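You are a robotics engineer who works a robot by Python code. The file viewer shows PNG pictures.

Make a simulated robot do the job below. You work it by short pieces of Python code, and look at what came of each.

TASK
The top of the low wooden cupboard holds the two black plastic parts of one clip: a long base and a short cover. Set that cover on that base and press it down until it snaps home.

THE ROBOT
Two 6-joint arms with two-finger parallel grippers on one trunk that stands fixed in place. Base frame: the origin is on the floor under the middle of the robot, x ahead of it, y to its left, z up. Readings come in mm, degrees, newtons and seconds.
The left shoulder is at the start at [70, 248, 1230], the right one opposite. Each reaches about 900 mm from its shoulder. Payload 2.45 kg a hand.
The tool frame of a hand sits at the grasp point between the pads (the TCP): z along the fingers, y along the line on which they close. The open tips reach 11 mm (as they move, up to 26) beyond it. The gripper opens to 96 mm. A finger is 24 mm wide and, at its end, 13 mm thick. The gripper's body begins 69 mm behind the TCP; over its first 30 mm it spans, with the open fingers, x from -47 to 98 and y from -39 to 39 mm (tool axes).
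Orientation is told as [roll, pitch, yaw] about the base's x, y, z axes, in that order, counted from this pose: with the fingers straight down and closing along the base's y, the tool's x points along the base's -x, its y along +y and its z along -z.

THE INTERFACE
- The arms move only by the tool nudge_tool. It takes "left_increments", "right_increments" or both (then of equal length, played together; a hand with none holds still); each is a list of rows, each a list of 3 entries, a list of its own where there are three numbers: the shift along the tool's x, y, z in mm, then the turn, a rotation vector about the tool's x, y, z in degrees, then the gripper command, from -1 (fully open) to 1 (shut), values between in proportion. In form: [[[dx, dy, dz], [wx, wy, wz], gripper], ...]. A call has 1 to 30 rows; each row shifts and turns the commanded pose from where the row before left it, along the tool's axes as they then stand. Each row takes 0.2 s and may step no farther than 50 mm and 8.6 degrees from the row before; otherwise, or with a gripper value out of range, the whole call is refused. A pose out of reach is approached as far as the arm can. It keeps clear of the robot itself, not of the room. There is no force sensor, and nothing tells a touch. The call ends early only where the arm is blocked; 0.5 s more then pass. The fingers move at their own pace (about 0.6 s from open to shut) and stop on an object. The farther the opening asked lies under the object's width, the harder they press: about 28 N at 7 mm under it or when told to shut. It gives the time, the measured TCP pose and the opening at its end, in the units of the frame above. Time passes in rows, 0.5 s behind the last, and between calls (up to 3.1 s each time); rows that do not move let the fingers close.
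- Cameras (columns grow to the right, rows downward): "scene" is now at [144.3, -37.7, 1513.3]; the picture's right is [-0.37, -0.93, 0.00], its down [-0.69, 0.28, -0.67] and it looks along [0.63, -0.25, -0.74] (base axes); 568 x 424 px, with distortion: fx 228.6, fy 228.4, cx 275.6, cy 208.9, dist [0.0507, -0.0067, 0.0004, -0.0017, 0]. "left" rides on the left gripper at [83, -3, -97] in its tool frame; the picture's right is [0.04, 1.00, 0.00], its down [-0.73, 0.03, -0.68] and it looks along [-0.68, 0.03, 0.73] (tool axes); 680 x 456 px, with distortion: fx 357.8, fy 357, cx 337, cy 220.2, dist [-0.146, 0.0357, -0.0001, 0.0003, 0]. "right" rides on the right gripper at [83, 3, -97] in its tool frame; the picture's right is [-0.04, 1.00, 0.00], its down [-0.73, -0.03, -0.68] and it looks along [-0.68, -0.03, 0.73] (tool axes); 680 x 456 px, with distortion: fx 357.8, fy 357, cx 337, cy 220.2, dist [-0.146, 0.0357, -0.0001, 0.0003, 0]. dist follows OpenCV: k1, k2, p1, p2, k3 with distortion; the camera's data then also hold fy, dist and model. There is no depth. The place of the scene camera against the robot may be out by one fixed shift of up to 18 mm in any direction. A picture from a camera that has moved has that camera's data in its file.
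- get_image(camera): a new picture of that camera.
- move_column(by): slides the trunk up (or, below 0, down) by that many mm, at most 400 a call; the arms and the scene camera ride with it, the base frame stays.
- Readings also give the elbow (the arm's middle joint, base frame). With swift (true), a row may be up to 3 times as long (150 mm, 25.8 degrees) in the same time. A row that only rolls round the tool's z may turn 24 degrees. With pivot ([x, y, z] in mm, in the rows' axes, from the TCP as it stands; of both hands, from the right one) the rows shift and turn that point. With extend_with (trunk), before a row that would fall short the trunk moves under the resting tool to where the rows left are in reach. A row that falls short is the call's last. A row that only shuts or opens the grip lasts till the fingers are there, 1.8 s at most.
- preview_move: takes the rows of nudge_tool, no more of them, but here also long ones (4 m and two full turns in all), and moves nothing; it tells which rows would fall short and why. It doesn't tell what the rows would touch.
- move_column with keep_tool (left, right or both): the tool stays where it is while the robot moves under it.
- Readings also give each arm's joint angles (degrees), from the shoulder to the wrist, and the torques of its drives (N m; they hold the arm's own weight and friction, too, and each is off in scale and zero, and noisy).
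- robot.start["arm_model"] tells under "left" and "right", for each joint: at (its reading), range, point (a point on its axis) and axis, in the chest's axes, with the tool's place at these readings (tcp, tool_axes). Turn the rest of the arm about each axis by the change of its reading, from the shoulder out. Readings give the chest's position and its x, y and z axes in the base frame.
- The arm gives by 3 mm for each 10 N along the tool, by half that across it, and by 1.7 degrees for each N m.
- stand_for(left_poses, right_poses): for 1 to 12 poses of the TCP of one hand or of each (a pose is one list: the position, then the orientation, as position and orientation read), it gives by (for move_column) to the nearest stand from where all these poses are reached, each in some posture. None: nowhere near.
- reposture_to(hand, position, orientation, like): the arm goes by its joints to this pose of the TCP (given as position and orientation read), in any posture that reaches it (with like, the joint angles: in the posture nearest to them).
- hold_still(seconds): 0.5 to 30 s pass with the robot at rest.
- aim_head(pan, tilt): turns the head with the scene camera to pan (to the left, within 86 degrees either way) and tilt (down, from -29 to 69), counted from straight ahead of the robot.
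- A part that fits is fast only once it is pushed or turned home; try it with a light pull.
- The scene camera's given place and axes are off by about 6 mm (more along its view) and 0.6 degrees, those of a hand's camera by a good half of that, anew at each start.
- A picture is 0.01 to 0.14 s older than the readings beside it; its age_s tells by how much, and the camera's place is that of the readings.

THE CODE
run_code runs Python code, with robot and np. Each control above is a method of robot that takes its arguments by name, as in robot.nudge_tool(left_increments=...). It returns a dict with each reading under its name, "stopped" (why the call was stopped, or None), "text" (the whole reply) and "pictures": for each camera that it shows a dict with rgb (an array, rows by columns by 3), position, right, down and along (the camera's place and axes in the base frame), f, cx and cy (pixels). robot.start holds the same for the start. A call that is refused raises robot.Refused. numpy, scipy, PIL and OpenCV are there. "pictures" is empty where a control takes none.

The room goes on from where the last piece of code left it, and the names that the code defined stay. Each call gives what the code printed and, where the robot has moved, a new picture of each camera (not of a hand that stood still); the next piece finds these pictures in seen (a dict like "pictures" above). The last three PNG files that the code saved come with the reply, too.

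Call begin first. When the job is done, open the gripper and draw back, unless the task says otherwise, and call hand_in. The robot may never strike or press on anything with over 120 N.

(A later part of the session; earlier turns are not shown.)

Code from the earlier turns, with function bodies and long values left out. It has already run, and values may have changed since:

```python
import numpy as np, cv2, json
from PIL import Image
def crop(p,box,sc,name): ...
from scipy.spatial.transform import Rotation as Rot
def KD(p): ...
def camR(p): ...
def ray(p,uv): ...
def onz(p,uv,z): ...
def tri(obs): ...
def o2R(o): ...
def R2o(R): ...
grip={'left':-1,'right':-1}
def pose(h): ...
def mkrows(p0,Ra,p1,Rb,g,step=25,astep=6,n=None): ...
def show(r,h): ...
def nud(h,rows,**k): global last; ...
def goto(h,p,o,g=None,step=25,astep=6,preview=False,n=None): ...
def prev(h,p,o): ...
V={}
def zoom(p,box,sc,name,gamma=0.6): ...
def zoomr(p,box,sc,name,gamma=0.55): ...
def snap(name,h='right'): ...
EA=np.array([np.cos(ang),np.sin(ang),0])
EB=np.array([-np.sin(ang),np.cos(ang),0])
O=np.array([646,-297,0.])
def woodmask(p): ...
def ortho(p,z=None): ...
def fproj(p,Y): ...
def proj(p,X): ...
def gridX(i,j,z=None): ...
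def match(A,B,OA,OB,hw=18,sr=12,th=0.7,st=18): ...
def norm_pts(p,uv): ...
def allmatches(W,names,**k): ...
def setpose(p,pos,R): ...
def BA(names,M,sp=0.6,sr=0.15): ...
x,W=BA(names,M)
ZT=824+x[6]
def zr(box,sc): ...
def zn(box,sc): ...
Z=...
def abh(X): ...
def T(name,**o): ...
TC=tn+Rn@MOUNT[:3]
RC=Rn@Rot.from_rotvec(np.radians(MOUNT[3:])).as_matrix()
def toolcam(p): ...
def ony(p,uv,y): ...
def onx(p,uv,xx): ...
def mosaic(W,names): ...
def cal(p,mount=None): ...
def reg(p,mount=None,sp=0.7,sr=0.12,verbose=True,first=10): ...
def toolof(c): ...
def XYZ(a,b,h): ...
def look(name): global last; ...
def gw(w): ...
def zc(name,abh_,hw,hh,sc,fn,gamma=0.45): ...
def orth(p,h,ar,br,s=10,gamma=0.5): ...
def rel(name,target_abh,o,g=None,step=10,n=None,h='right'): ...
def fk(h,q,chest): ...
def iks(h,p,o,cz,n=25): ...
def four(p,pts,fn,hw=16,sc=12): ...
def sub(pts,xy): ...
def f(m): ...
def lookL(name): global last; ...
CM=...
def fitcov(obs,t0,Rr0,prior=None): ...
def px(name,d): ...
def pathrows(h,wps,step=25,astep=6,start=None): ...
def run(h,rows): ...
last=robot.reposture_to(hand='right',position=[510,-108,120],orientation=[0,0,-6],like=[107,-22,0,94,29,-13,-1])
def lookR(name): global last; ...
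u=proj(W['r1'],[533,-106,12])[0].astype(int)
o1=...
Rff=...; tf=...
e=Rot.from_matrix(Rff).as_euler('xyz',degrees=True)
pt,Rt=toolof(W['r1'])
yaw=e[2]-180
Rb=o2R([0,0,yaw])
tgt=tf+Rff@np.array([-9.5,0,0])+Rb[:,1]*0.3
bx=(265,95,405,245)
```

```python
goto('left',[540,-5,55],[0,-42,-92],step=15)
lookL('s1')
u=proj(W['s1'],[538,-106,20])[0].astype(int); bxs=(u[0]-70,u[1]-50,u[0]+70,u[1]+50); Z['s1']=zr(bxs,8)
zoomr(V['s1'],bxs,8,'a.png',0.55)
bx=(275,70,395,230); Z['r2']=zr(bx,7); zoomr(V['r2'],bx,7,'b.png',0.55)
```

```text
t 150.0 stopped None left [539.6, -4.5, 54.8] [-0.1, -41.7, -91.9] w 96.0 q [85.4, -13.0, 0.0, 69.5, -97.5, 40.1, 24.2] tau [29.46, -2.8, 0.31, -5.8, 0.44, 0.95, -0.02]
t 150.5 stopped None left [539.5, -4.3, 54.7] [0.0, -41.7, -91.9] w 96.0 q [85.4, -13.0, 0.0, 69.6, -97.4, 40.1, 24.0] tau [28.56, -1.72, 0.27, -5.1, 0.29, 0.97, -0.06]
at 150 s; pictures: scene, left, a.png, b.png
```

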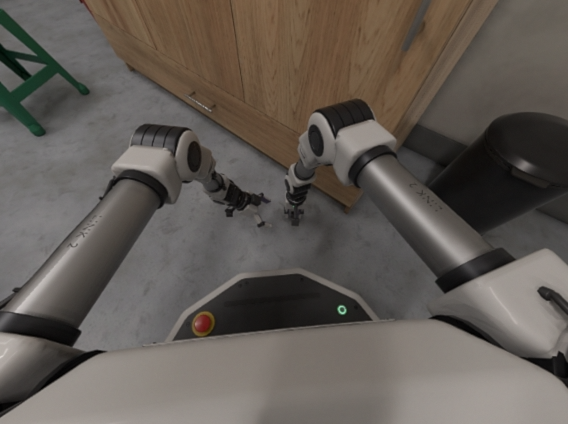

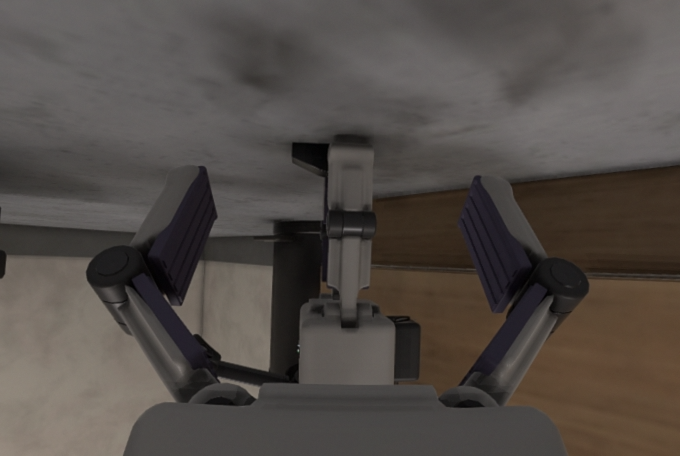

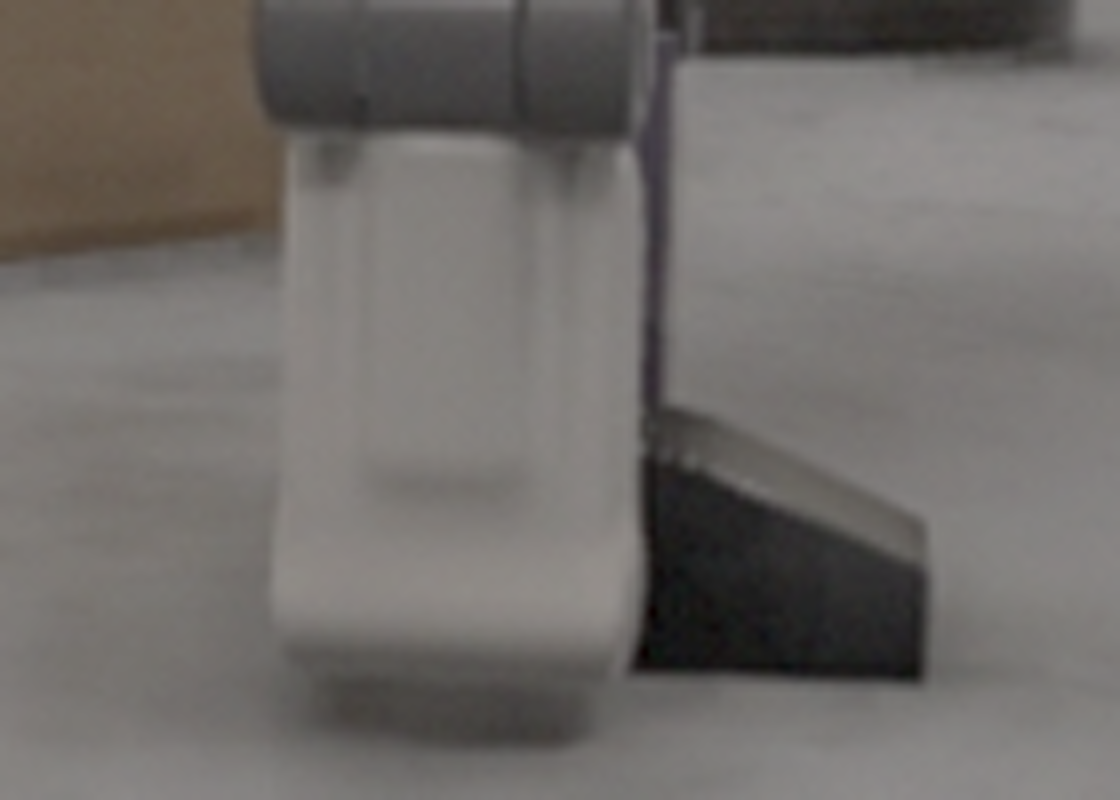

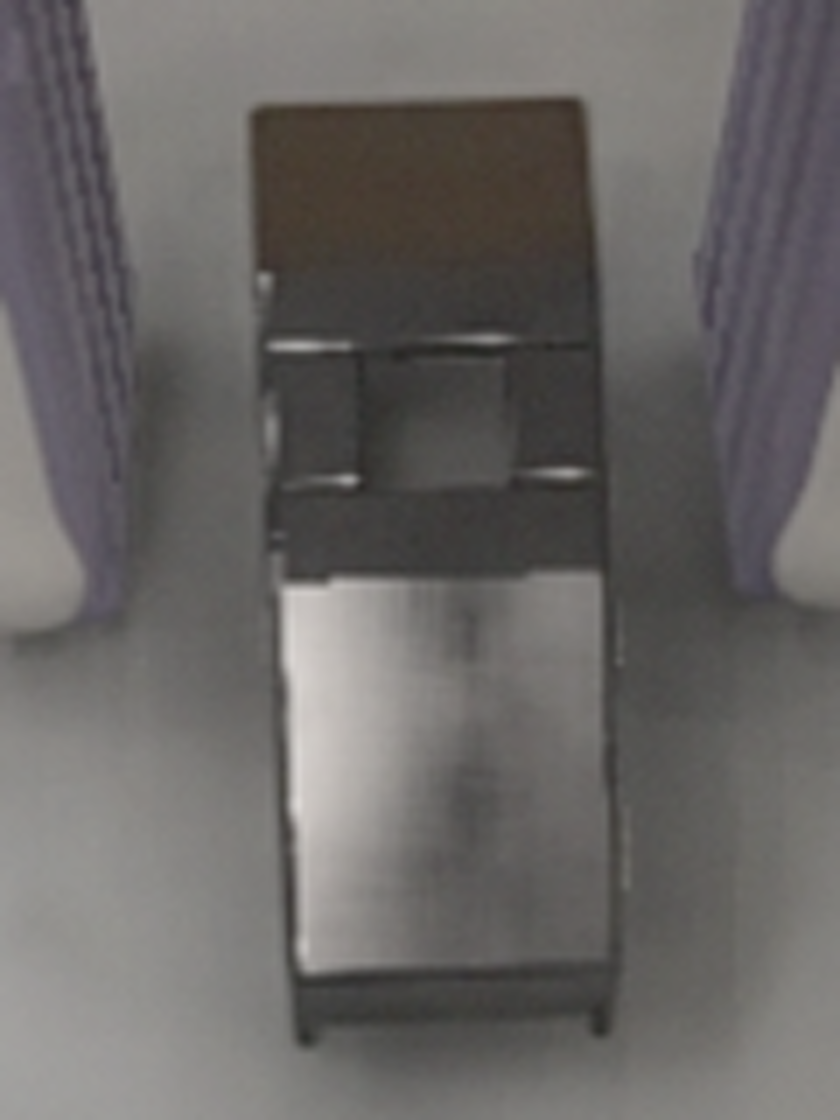

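```python
o2=px('r2',{'hi-':(250,105),'hi+':(586,97),'lo-':(292,980),'lo+':(620,966),'lb-':(296,1047),'lb+':(612,1037),'h1-':(358,352),'h1+':(508,347),'h2-':(362,487),'h2+':(515,482)})
tcr=setpose(V['r2'],TC,RC)
Rin=np.diag([1.,-1,-1])
tg,Rg=fitcov([(tcr,o2)],np.array([9.5,0,31.]),Rin,prior=np.array([5,5,5,.3,.3,5])); print(tg,Rot.from_matrix(Rg@Rin.T).as_rotvec(degrees=True))
zz=Z['r2']
for q,y in [((121,612),16.9),((735,596),-16.9)]: print(ony(tcr,zz(*q),y),onx(tcr,zz(*q),12))
```

```text
rms px 0.65 sd [0.14 0.08 0.2  0.25 0.23 0.15]
[ 8.8  -0.51 31.61] [-0.01 -0.52 -0.04]
[11.3  16.9  27.36] [12.   16.77 26.16]
[ 12.87 -16.9   25.11] [ 12.   -17.16  26.59]
at 150 s; pictures: none, as the robot has not moved
```

```python
nud('right',[[[0,0,0],[0,0,0],gw(22)]])
nud('right',[[[0,0,0],[0,0,0],gw(16.6)]]); grip['right']=gw(16.6)
lookR('r3')
nud('right',[[[0,0,-4],[0,0,0],grip['right']]]*3)
lookR('r4')
last=robot.hold_still(seconds=5)
lookR('r5'); snap('s2','left')
def strip(names,bx,sc,fn,gamma=0.55):
    ims=[]
    for k in names:
        a=(V[k]['rgb'][bx[1]:bx[3],bx[0]:bx[2]]/255.)**gamma*255
        ims.append(cv2.resize(a.astype(np.uint8),None,fx=sc,fy=sc,interpolation=cv2.INTER_CUBIC)[::-1,::-1])
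    Image.fromarray(np.ascontiguousarray(np.hstack(ims))).save(fn)
strip(['r3','r4','r5'],(295,70,375,230),6,'a.png')
zoomr(V['s2'],bxs,8,'b.png',0.55)
```

```text
t 151.0 stopped None right [544.7, -105.6, 29.8] [0.0, 0.1, -6.0] w 22.0 q [89.6, -16.6, 0.0, 73.0, -0.2, -16.5, 22.9] tau [31.77, 0.43, 0.18, -2.62, -0.11, -0.03, -0.08]
t 151.6 stopped None right [544.9, -105.6, 29.9] [0.1, 0.2, -6.0] w 19.6 q [89.6, -16.6, 0.0, 72.9, -0.2, -16.6, 22.8] tau [32.17, 0.24, 0.57, -3.01, 0.0, -0.09, -0.08]
t 152.1 stopped None right [544.8, -105.6, 29.9] [0.1, 0.2, -6.0] w 19.6 q [89.6, -16.6, 0.0, 72.9, -0.2, -16.6, 22.8] tau [33.12, 0.26, -0.02, -2.17, -0.12, -0.14, -0.22]
t 153.1 stopped None right [544.9, -106.2, 44.5] [0.1, 0.2, -6.0] w 19.6 q [91.6, -17.0, 0.0, 75.0, 1.8, -16.4, 21.2] tau [32.54, -0.24, 0.9, -2.76, -0.15, -0.07, -0.14]
t 153.6 stopped None right [545.0, -106.1, 44.4] [0.1, 0.2, -6.0] w 19.6 q [91.5, -17.0, 0.0, 74.9, 1.8, -16.4, 21.2] tau [32.23, 0.74, 0.45, -2.65, -0.02, -0.1, -0.17]
t 159.1 stopped None right [545.0, -106.2, 44.4] [0.1, 0.2, -6.0] w 19.6 q [91.5, -17.0, 0.0, 74.9, 1.8, -16.4, 21.2] tau [32.55, 0.18, 0.84, -2.58, -0.01, -0.15, -0.2]
at 159 s; pictures: scene, right, a.png, b.png
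```

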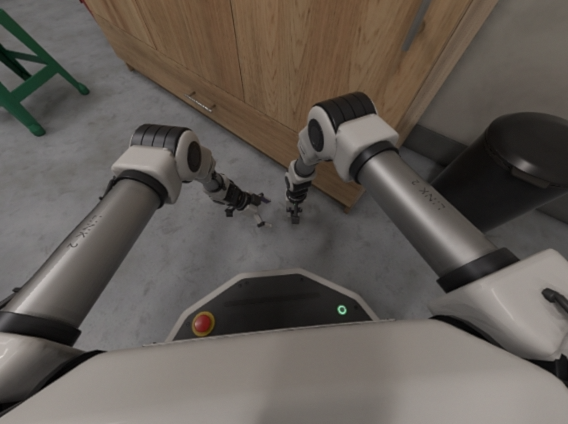

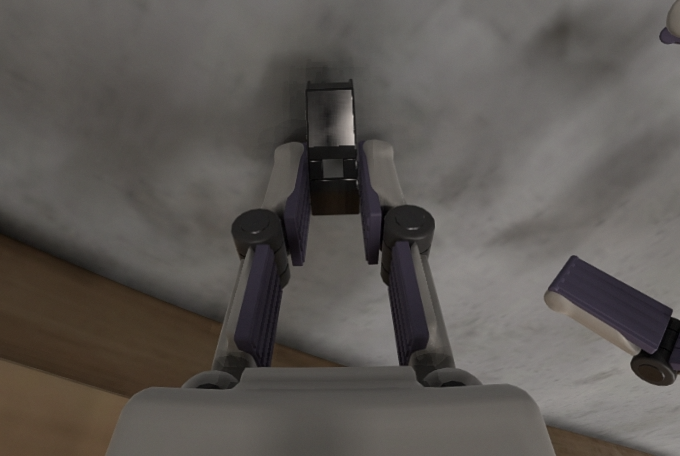

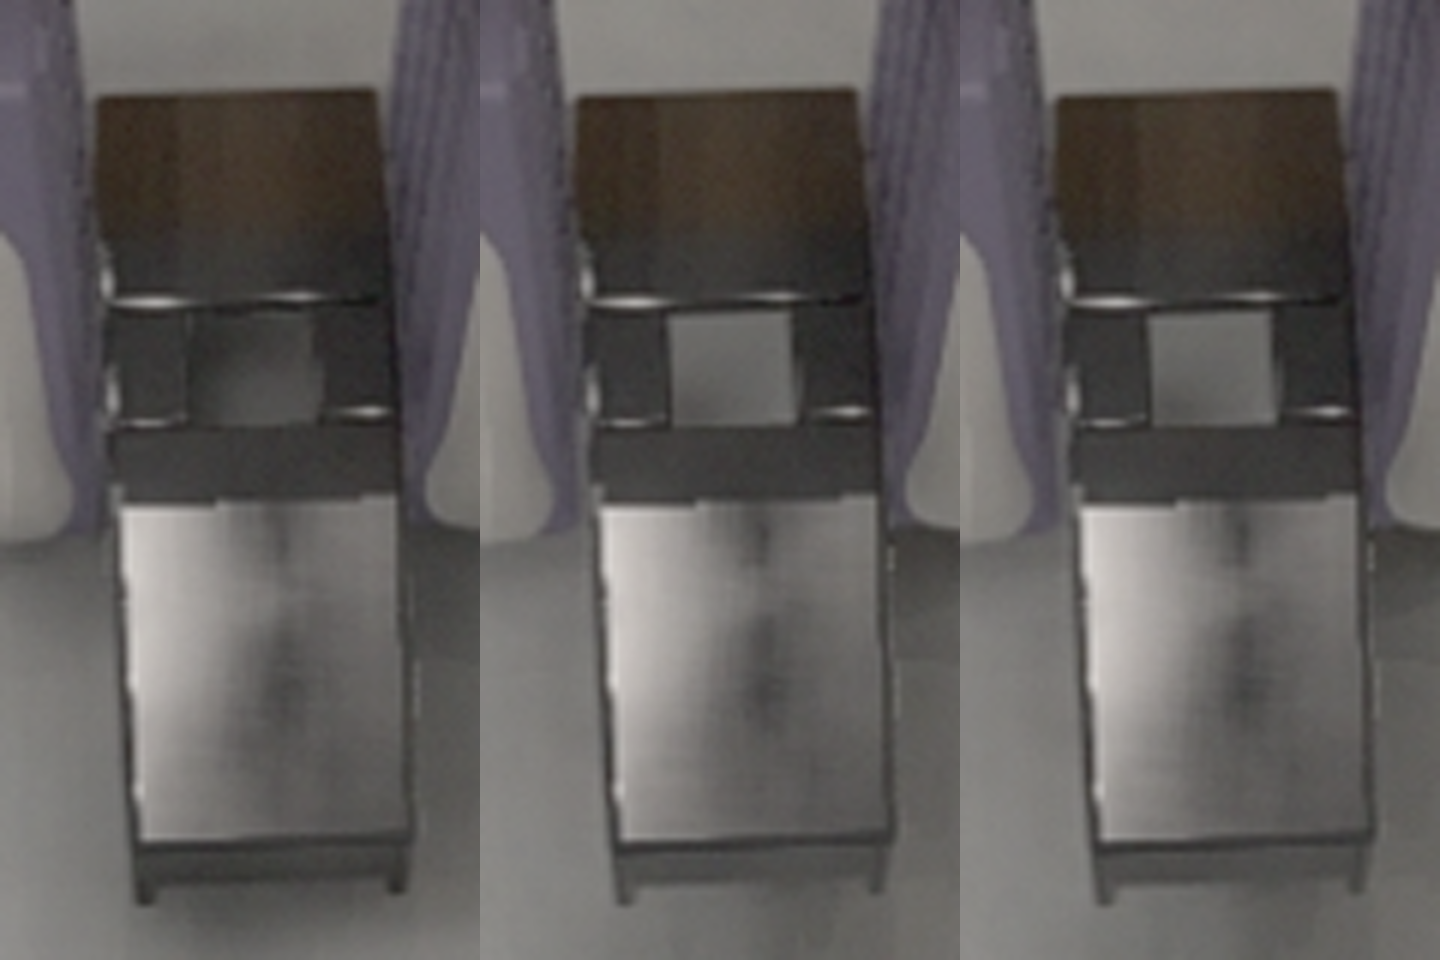

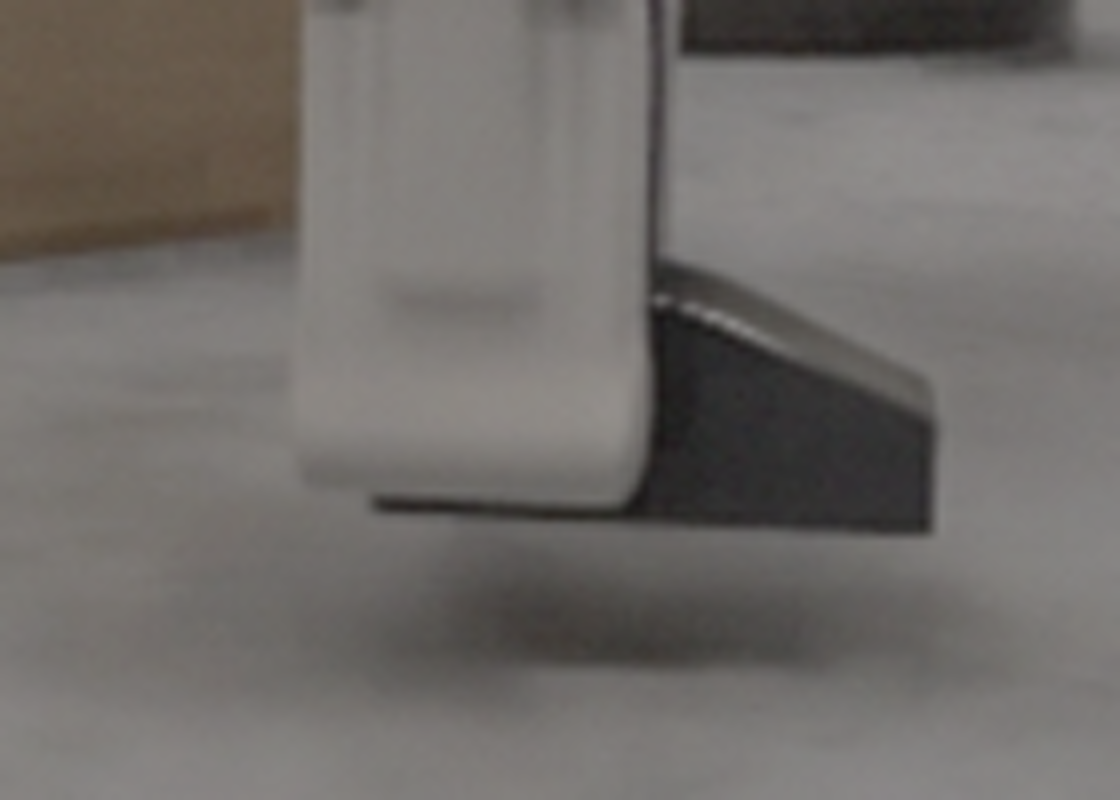

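```python
g=grip['right']
rows=[[[14,-5,0],[0,0,0],g]]*3+[[[0,0,0],[0,0,0],g]]+[[[-14,5,0],[0,0,0],g]]*3+[[[0,0,0],[0,0,0],g]]+[[[0,0,0],[0,0,6],g]]*3+[[[0,0,0],[0,0,-6],g]]*3
nud('right',rows); nud('right',rows)
lookR('r6')
strip(['r5','r6'],(295,70,375,230),6,'a.png')
```

```text
t 162.4 stopped None right [545.0, -106.3, 45.0] [-0.1, 0.1, -6.0] w 19.6 q [91.6, -17.1, 0.0, 74.9, 1.3, -16.6, 21.9] tau [33.37, -0.11, 0.21, -2.15, -0.01, -0.03, -0.1]
t 165.6 stopped None right [544.0, -106.5, 42.8] [-0.4, 0.3, -6.0] w 19.6 q [91.6, -17.1, 0.0, 74.8, 0.6, -16.8, 22.6] tau [33.18, -0.22, 0.45, -2.75, -0.07, -0.13, -0.06]
t 166.1 stopped None right [543.9, -106.4, 42.7] [-0.4, 0.3, -6.1] w 19.6 q [91.6, -17.1, 0.0, 74.8, 0.6, -16.8, 22.7] tau [32.43, -0.4, 0.72, -2.43, -0.08, -0.03, -0.13]
at 166 s; pictures: scene, a.png
```

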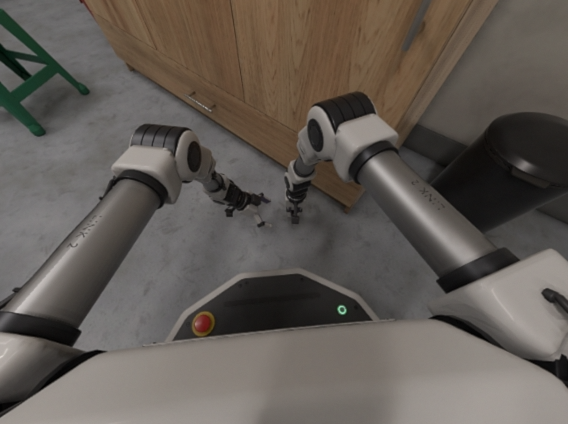

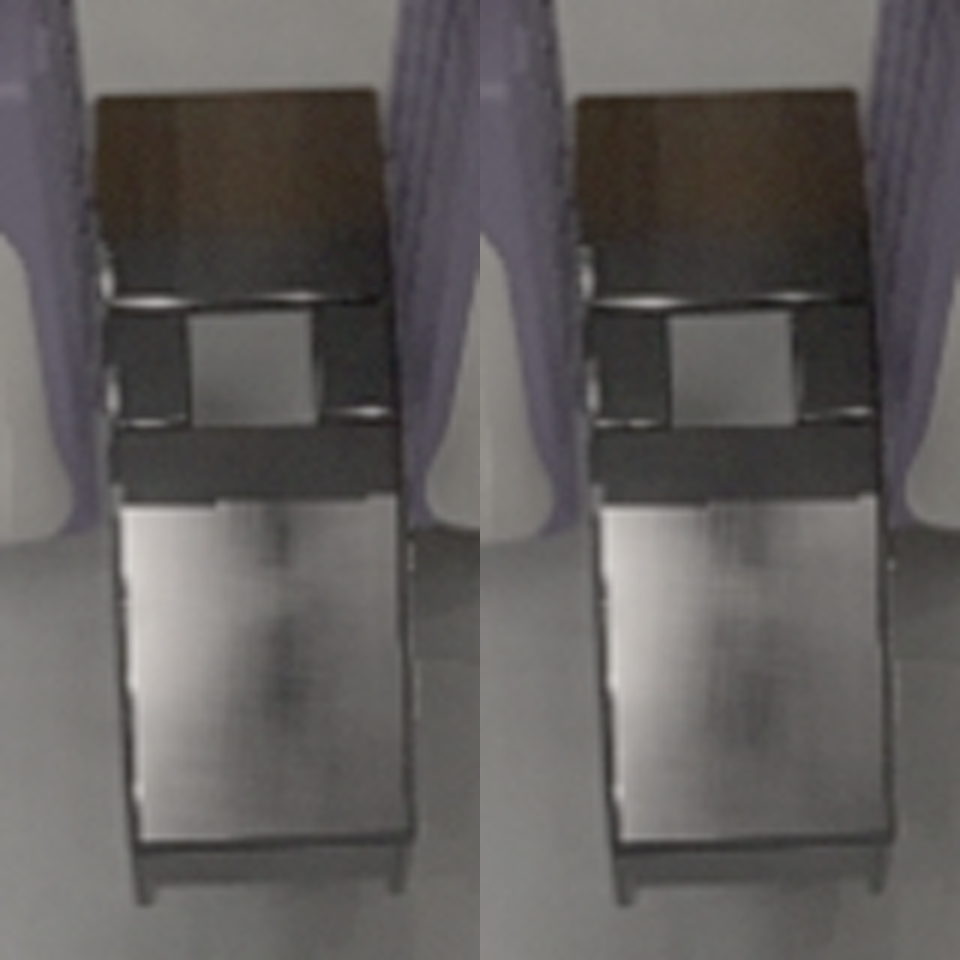

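```python
run('left',pathrows('left',[([530,120,110],[0,-42,-90]),([520,300,170],[0,-25,-70])],step=25))
goto('right',[535,-110,110],[0,0,-6],preview=True)
goto('right',[535,-110,110],[0,0,-6],step=12)
last=robot.move_column(by=400); show(last,'right')
if abs(last['right_grip_width']-19.6)<1.2:
    last=robot.move_column(by=390); show(last,'right')
print(last['text'])
last=robot.aim_head(pan=-22,tilt=50)
```

```text
t 169.3 stopped None left [521.9, 299.3, 171.9] [0.0, -25.5, -70.0] w 96.0 q [111.7, 23.2, 0.0, 101.8, -116.2, 19.2, 25.6] tau [25.42, -5.24, -0.23, -4.31, 0.31, 0.68, -0.05]
every row is in reach
t 171.0 stopped None right [534.3, -109.1, 110.6] [0.5, -0.4, -5.7] w 19.6 q [103.0, -19.0, 0.0, 87.8, 18.2, -14.4, 6.6] tau [31.06, 1.43, 0.77, -2.79, -0.1, -0.04, -0.13]
t 176.2 stopped None right [535.9, -111.0, 509.1] [0.4, -0.3, -5.7] w 19.6 q [103.3, -19.1, 0.0, 88.3, 19.0, -14.3, 6.0] tau [32.48, 0.76, 0.83, -2.87, 0.03, -0.08, -0.22]
t 181.3 stopped None right [535.5, -108.8, 899.6] [0.3, -0.3, -5.7] w 19.6 q [103.0, -19.1, 0.0, 88.3, 18.8, -14.0, 6.1] tau [32.91, 2.09, 0.59, -2.65, 0.05, -0.1, -0.13]
time_s: 181.3
left_position: [522.3, 300.5, 959.9]
left_orientation: [0.1, -25.4, -70.2]
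left_grip_width: 96.0
left_joint angles: [111.5, 23.2, 0.0, 102.1, -115.4, 19.0, 24.7]
left_joint torques: [26.39, -4.5, 0.36, -3.76, 0.11, 0.71, 0.04]
left_elbow: [401.2, 396.4, 1449.1]
right_position: [535.5, -108.8, 899.6]
right_orientation: [0.3, -0.3, -5.7]
right_grip_width: 19.6
right_joint angles: [103.0, -19.1, 0.0, 88.3, 18.8, -14.0, 6.1]
right_joint torques: [32.91, 2.09, 0.59, -2.65, 0.05, -0.1, -0.13]
right_elbow: [421.2, -126.6, 1401.9]
trunk travel left (down, up): [-837.0, 3.0]
chest position: [6.7, 2.7, 1352.7]
chest axes: [[1.0, 0.0, -0.0043], [0.0, 1.0, -0.0014], [0.0043, 0.0014, 1.0]]
head pan, tilt: [-4.9, 60.0]
at 182 s; pictures: scene, right, left
```

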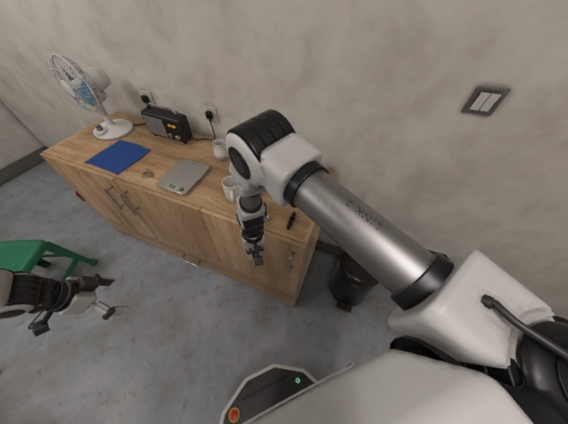

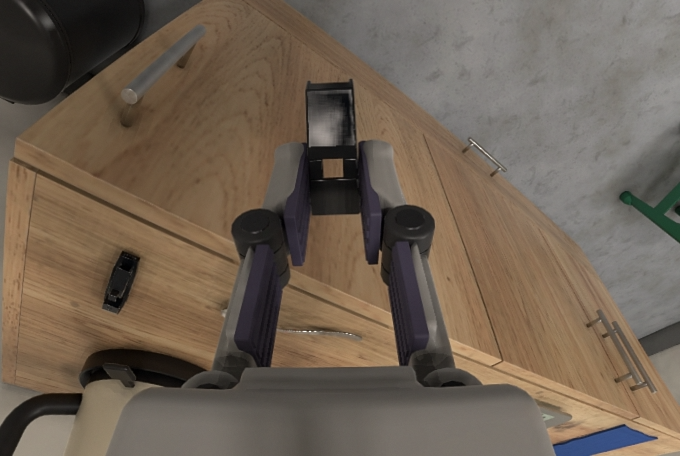

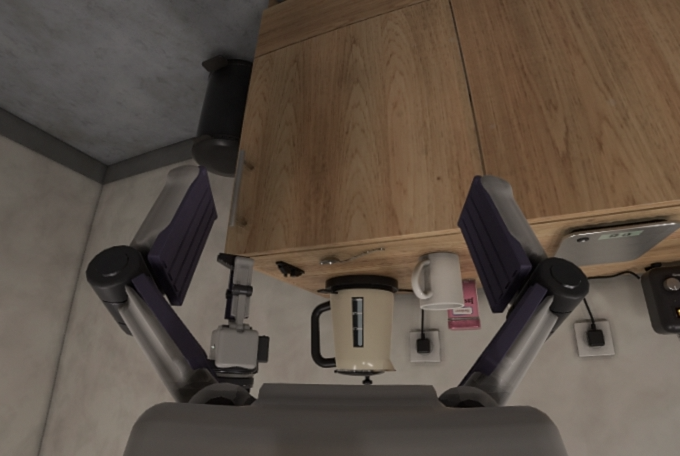

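```python
wps=[([560,-170,915],[0,0,-20]),([615,-268,915],[0,0,-42.4])]
rows=pathrows('right',wps,step=12,astep=3); print(robot.preview_move(right_increments=rows)['text'])
run('right',rows)
last=robot.move_column(by=-200,keep_tool='both'); print(last['text'])
look('i1')
```

```text
every row is in reach
t 186.2 stopped None right [614.8, -268.9, 915.6] [0.0, 0.2, -42.5] w 19.6 q [100.6, 2.6, 0.0, 74.4, -0.7, -26.1, 40.5] tau [36.23, -0.19, 0.6, -3.68, -0.18, 0.06, -0.07]
time_s: 188.9
left_position: [521.5, 300.8, 962.4]
left_orientation: [0.0, -25.3, -70.1]
left_grip_width: 96.0
left_joint angles: [134.1, 27.5, 0.0, 111.5, -160.5, 20.2, 71.0]
left_joint torques: [22.58, -6.85, -0.45, -6.44, 0.34, 0.42, -0.19]
left_elbow: [332.6, 421.0, 1420.8]
left hand out of reach, approached as far as the arm can: row 1
right_position: [614.7, -268.6, 916.1]
right_orientation: [0.0, 0.0, -42.5]
right_grip_width: 19.6
right_joint angles: [119.6, 2.9, 0.0, 85.9, -2.4, -33.5, 41.9]
right_joint torques: [33.59, -0.56, 0.7, -4.53, -0.06, -0.12, -0.17]
right_elbow: [411.3, -267.6, 1367.9]
trunk travel left (down, up): [-694.0, 146.0]
chest position: [5.5, 1.1, 1210.2]
chest axes: [[1.0, 0.0, -0.0044], [0.0, 1.0, -0.0006], [0.0044, 0.0006, 1.0]]
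head pan, tilt: [-22.0, 49.9]
reg n 540 e [ 0.54 -1.09  0.2   0.14 -0.01  0.05] cost/n 0.055
i1 tool abh [-40.64  -1.47  97.48] [ -0.02   0.17 -42.43] read [-42.31  -1.46  96.63] [0.0, 0.0, -42.5] w 19.6
at 189 s; pictures: scene, right
```

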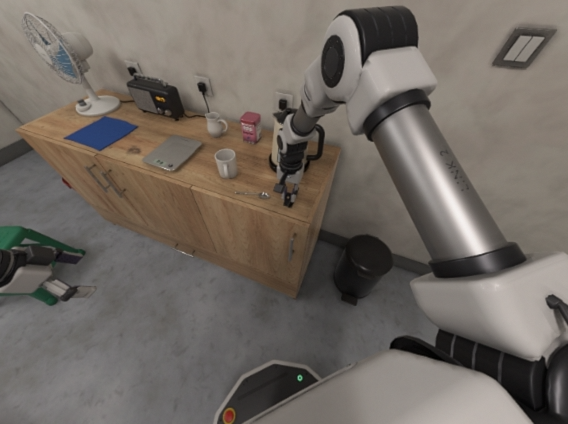

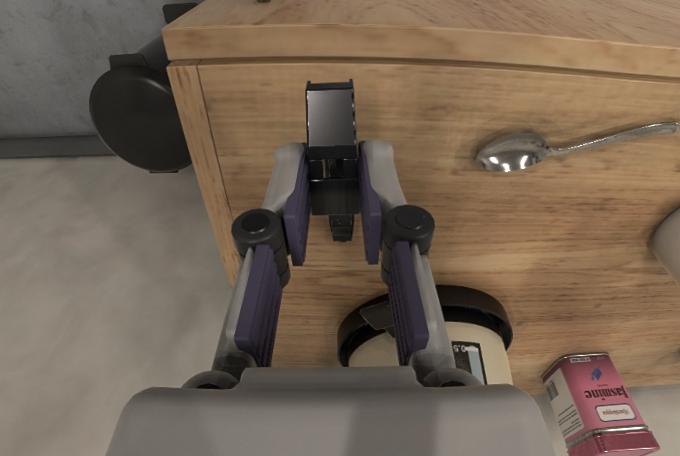

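```python
last=robot.move_column(by=-110,keep_tool='right'); show(last,'left')
for p_,o_ in [([665,-185,892],[0,-60,-98]),([655,-170,892],[0,-60,-95]),([640,-150,892],[0,-60,-90])]:
    iks('left',np.array(p_),o_,1100,6)
look('i2')
rel('i2',(5,36,70),[0,0,-42.4],step=12)
look('i3')
zc('i3',(15,0,12),70,100,6,'a.png')
```

```text
t 191.7 stopped None left [520.8, 300.0, 851.6] [0.1, -25.4, -70.1] w 96.0 q [133.8, 27.4, 0.0, 111.3, -159.8, 20.2, 70.2] tau [22.38, -7.52, -0.98, -5.76, 0.26, 0.2, -0.13]
left [ 665 -185  892] [0, -60, -98] cz 1100
    [  94.  -23.    0.   29. -112.   66.   74.] elbow [ 416.  104. 1097.]
    [  94.  -23.    0.   29.   68.  -66. -106.] elbow [ 416.  104. 1097.]
left [ 655 -170  892] [0, -60, -95] cz 1100
left [ 640 -150  892] [0, -60, -90] cz 1100
reg n 549 e [ 0.06 -0.72 -0.65  0.03  0.08  0.13] cost/n 0.053
i2 tool abh [-39.93  -1.38  97.6 ] [  0.03   0.19 -42.42] read [-42.38  -1.96  96.63] [0.0, 0.0, -42.5] w 19.6
t 193.9 stopped None right [672.5, -273.1, 888.6] [0.1, -0.1, -42.4] w 19.6 q [121.4, 2.9, 0.0, 70.3, -2.0, -50.7, 41.2] tau [36.15, -0.3, 0.95, -5.38, -0.1, -0.02, -0.14]
reg n 639 e [-0.1  -0.91 -0.69  0.11 -0.01  0.  ] cost/n 0.035
i3 tool abh [ 4.11 35.46 70.19] [  0.    -0.11 -42.44] read [ 2.35 35.68 69.33] [0.1, -0.2, -42.4] w 19.6
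at 194 s; pictures: scene, right, left, a.png
```

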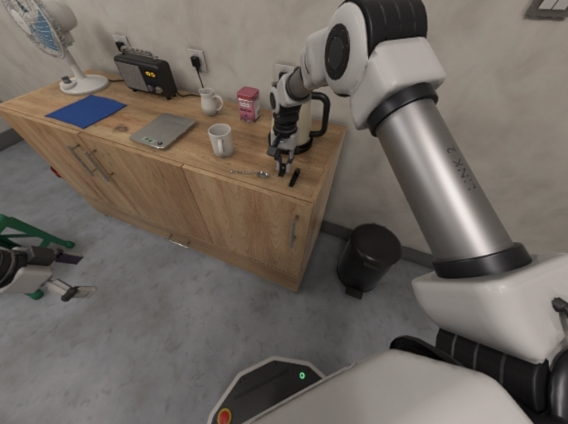

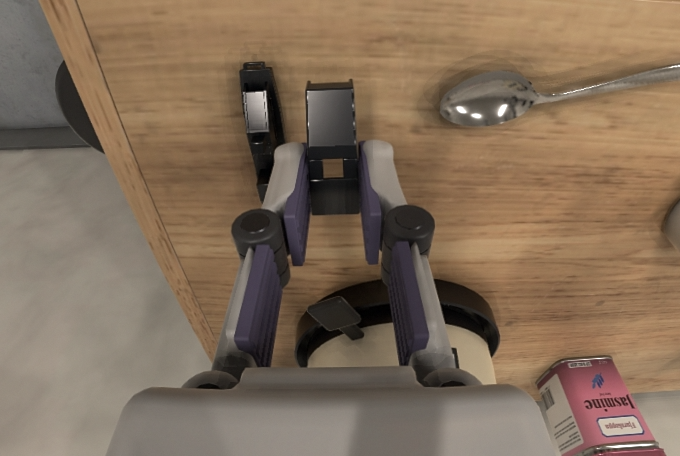

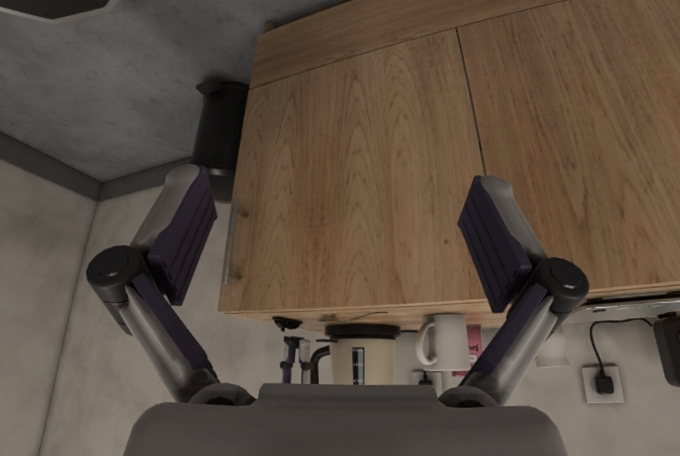

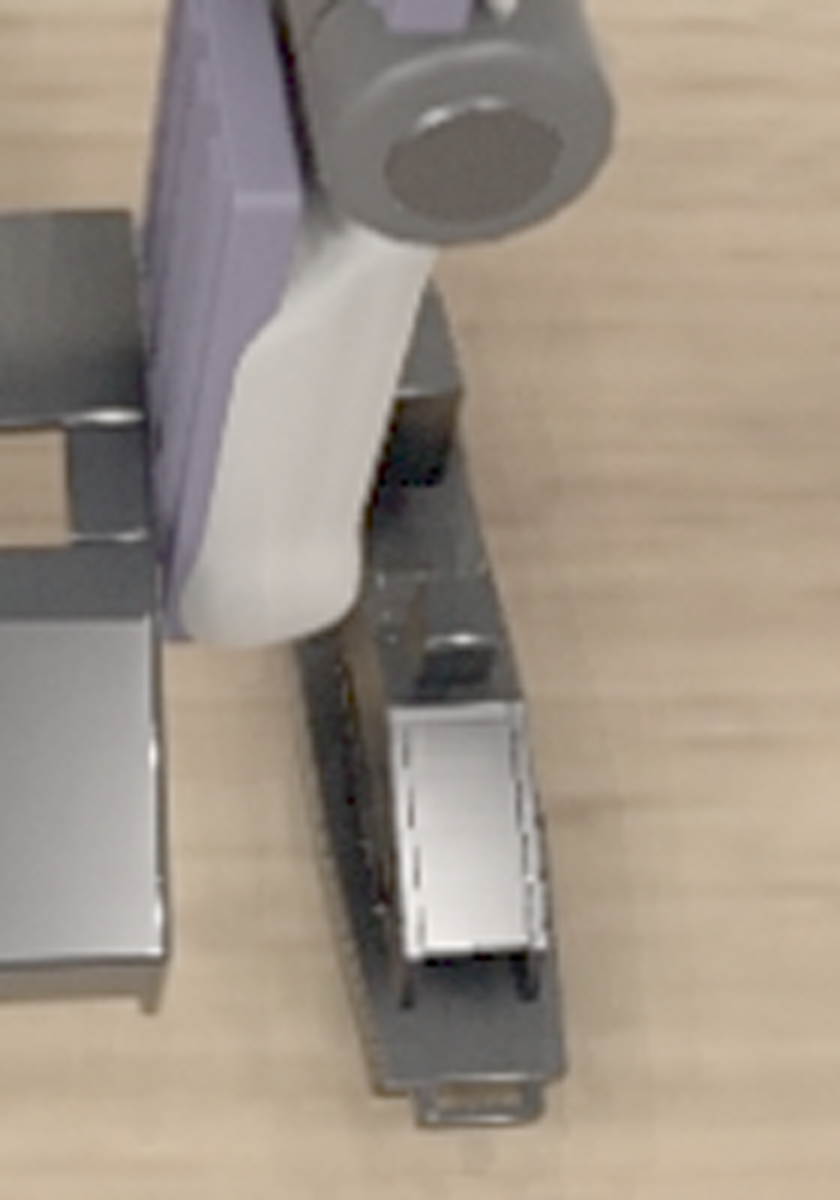

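```python
BY=np.radians(1.86); PEG=np.array([4.65,0.42])
def B2W(P_):
    P_=np.atleast_2d(np.array(P_,float)); c,s_=np.cos(BY),np.sin(BY)
    a=PEG[0]+c*P_[:,0]-s_*P_[:,1]; b=PEG[1]+s_*P_[:,0]+c*P_[:,1]
    return O+a[:,None]*EA+b[:,None]*EB+np.c_[0*a,0*a,ZT+P_[:,2]]
def base_lines():
    L=[]; w=2.6
    L.append([(-w,-w,26.1),(w,-w,27.05),(w,w,27.05),(-w,w,26.1),(-w,-w,26.1)])
    for sx in(-1,1):
        for sy in(-1,1): L.append([(sx*w,sy*w,19.7),(sx*w,sy*w,26.58+.48*sx)])
    for sy in(-1,1): L.append([(-22.8,sy*5.2,6.3),(-21.3,sy*5.2,12.6),(-3.8,sy*5.2,19.7),(7.9,sy*5.2,19.7),(10.6,sy*5.2,6.5)])
    L.append([(-29.3,-6.9,6.1),(-29.3,6.9,6.1)]); L.append([(25,-6.4,20),(25,6.4,20)])
    return [B2W(l) for l in L]
def overlay(name,center,hw,hh,sc,lines,gamma=0.5,cam=None,cols=None):
    p=W[name] if cam is None else cam; u=proj(p,center)[0].astype(int); bx=(max(u[0]-hw,0),max(u[1]-hh,0),max(u[0]-hw,0)+2*hw,max(u[1]-hh,0)+2*hh)
    a=((p['rgb'][bx[1]:bx[3],bx[0]:bx[2]]/255.)**gamma*255).astype(np.uint8)
    a=np.ascontiguousarray(cv2.resize(a,None,fx=sc,fy=sc,interpolation=cv2.INTER_CUBIC)[::-1,::-1])
    for i,l in enumerate(lines):
        uv=proj(p,l); q=np.c_[(bx[2]-uv[:,0]-.5)*sc-.5,(bx[3]-uv[:,1]-.5)*sc-.5]
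        cv2.polylines(a,[np.round(q*16).astype(np.int32)],False,(255,40,40) if cols is None else cols[i],1,cv2.LINE_AA,4)
    Z[name]=zr(bx,sc); return a
c=B2W([-8,0,16])[0]
ims=[overlay(k,c,50,50,6,base_lines()) for k in ['v4','v5','v6','v9','v2','i3']]
Image.fromarray(np.vstack([np.hstack(ims[:3]),np.hstack(ims[3:])])).save('a.png')
```

```text
at 194 s; pictures: a.png
```

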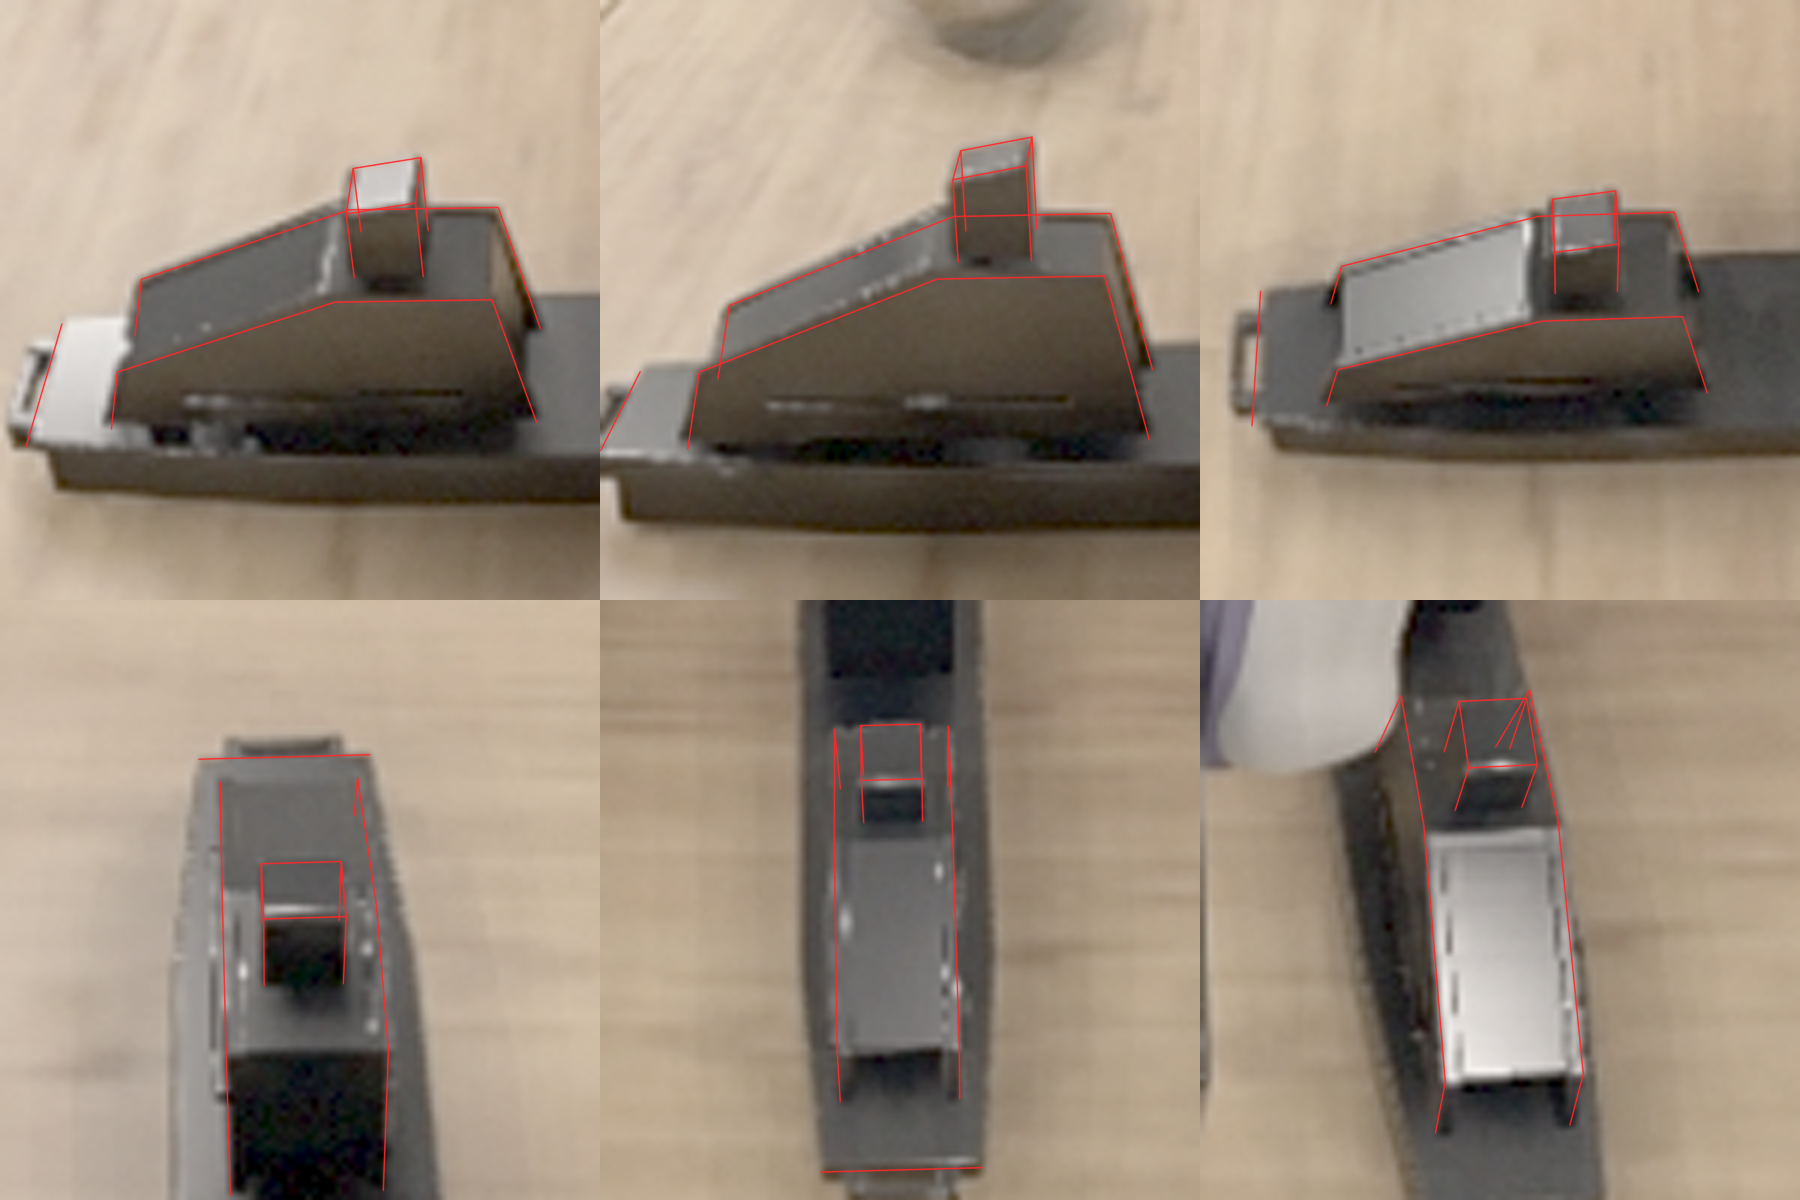

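```python
rel('i3',(13.3,0.7,72),[0,0,-42.44],step=10)
grip['left']=gw(30)
wpsL=[([590,150,900],[0,-45,-85]),([650,-60,900],[0,-60,-96]),([670,-168,892],[0,-60,-98])]
rows=pathrows('left',wpsL,step=40,astep=8); print(len(rows),robot.preview_move(left_increments=rows)['text'])
for p_,o_ in wpsL: iks('left',np.array(p_),o_,1100,6)
```

```text
t 196.1 stopped None right [655.4, -306.3, 889.3] [0.1, -0.2, -42.4] w 19.6 q [123.9, 6.8, 0.0, 75.5, -5.2, -48.0, 40.2] tau [35.37, -0.27, 0.12, -5.59, -0.02, -0.2, -0.12]
14 every row is in reach
left [590 150 900] [0, -45, -85] cz 1100
    [ 126.    7.    0.   95. -121.   50.   43.] elbow [ 388.  295. 1295.]
    [ 126.    7.    0.   95.   59.  -50. -137.] elbow [ 388.  295. 1295.]
left [650 -60 900] [0, -60, -96] cz 1100
    [ 109.  -14.    0.   62. -105.   68.   52.] elbow [ 423.  160. 1192.]
    [ 109.  -14.    0.   62.   75.  -68. -128.] elbow [ 423.  160. 1192.]
left [ 670 -168  892] [0, -60, -98] cz 1100
    [  95.  -21.    0.   30. -112.   67.   73.] elbow [ 420.  113. 1102.]
    [  95.  -21.    0.   31.   68.  -67. -107.] elbow [ 420.  113. 1102.]
at 196 s; pictures: scene, right
```

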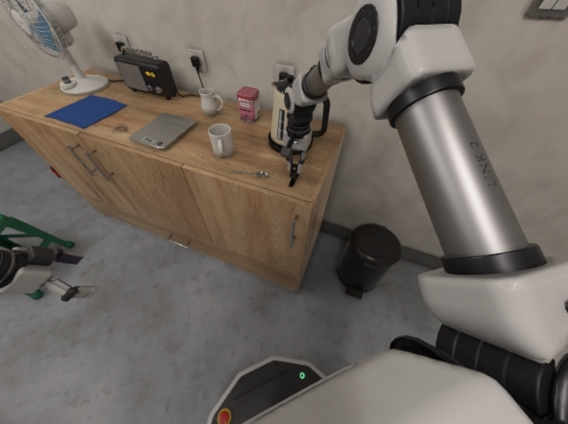

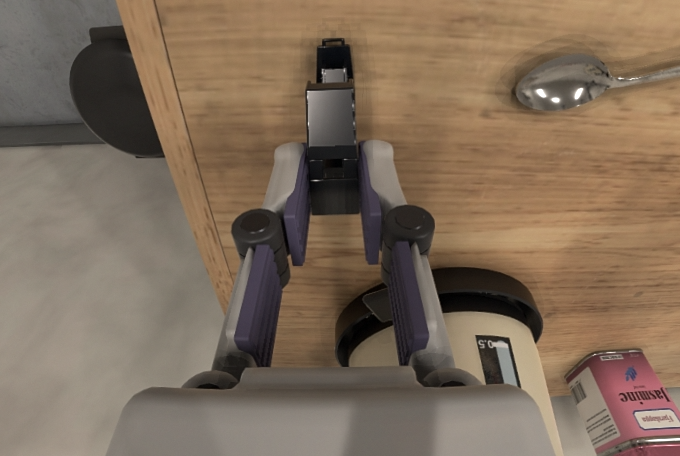

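```python
run('left',pathrows('left',wpsL,step=20,astep=4))
lookL('s3'); look('i4')
def cover_lines(t,R):
    L=[]
    for sy in(-1,1):
        L.append([(-16.8,sy*9.35,0),(25.9,sy*8.1,0),(26.1,sy*8.1,8.95),(7.5,sy*8.8,17.6),(3.3,sy*8.9,18.85),(-3.3,sy*9.1,19.9),(-8,sy*9.3,20.35),(-20.5,sy*9.5,20.35),(-19.5,sy*9.5,9)])
    L.append([CM['h1+'],CM['h2+'],CM['h2-'],CM['h1-'],CM['h1+']]); L.append([CM['hi+'],CM['hi-']]); L.append([CM['lo+'],CM['lo-']])
    return [np.array(l)@R.T+t for l in L]
a=overlay('s3',B2W([0,0,30])[0],70,70,7,base_lines()); Image.fromarray(a).save('a.png')
bx=(275,70,395,230); zoomr(V['i4'],bx,7,'b.png',0.55); Z['i4']=zr(bx,7)
```

```text
t 202.5 stopped None left [670.9, -167.8, 889.6] [-0.4, -59.8, -97.7] w 30.3 q [98.0, -21.7, 0.0, 36.1, -109.5, 66.5, 69.4] tau [32.45, 0.16, -0.46, -12.36, 0.9, 0.6, -0.03]
t 203.0 stopped None left [670.9, -168.0, 889.6] [-0.5, -59.8, -97.6] w 30.3 q [98.0, -21.7, 0.0, 36.0, -109.5, 66.6, 69.5] tau [33.12, -0.39, 0.15, -11.41, 0.82, 0.63, -0.12]
reg n 573 e [-0.39 -0.6   1.16 -0.02  0.05  0.01] cost/n 0.027
i4 tool abh [14.41 -1.39 70.88] [  0.07  -0.07 -42.45] read [14.27 -0.88 69.83] [0.2, -0.1, -42.4] w 19.6
at 203 s; pictures: scene, left, a.png, b.png
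```

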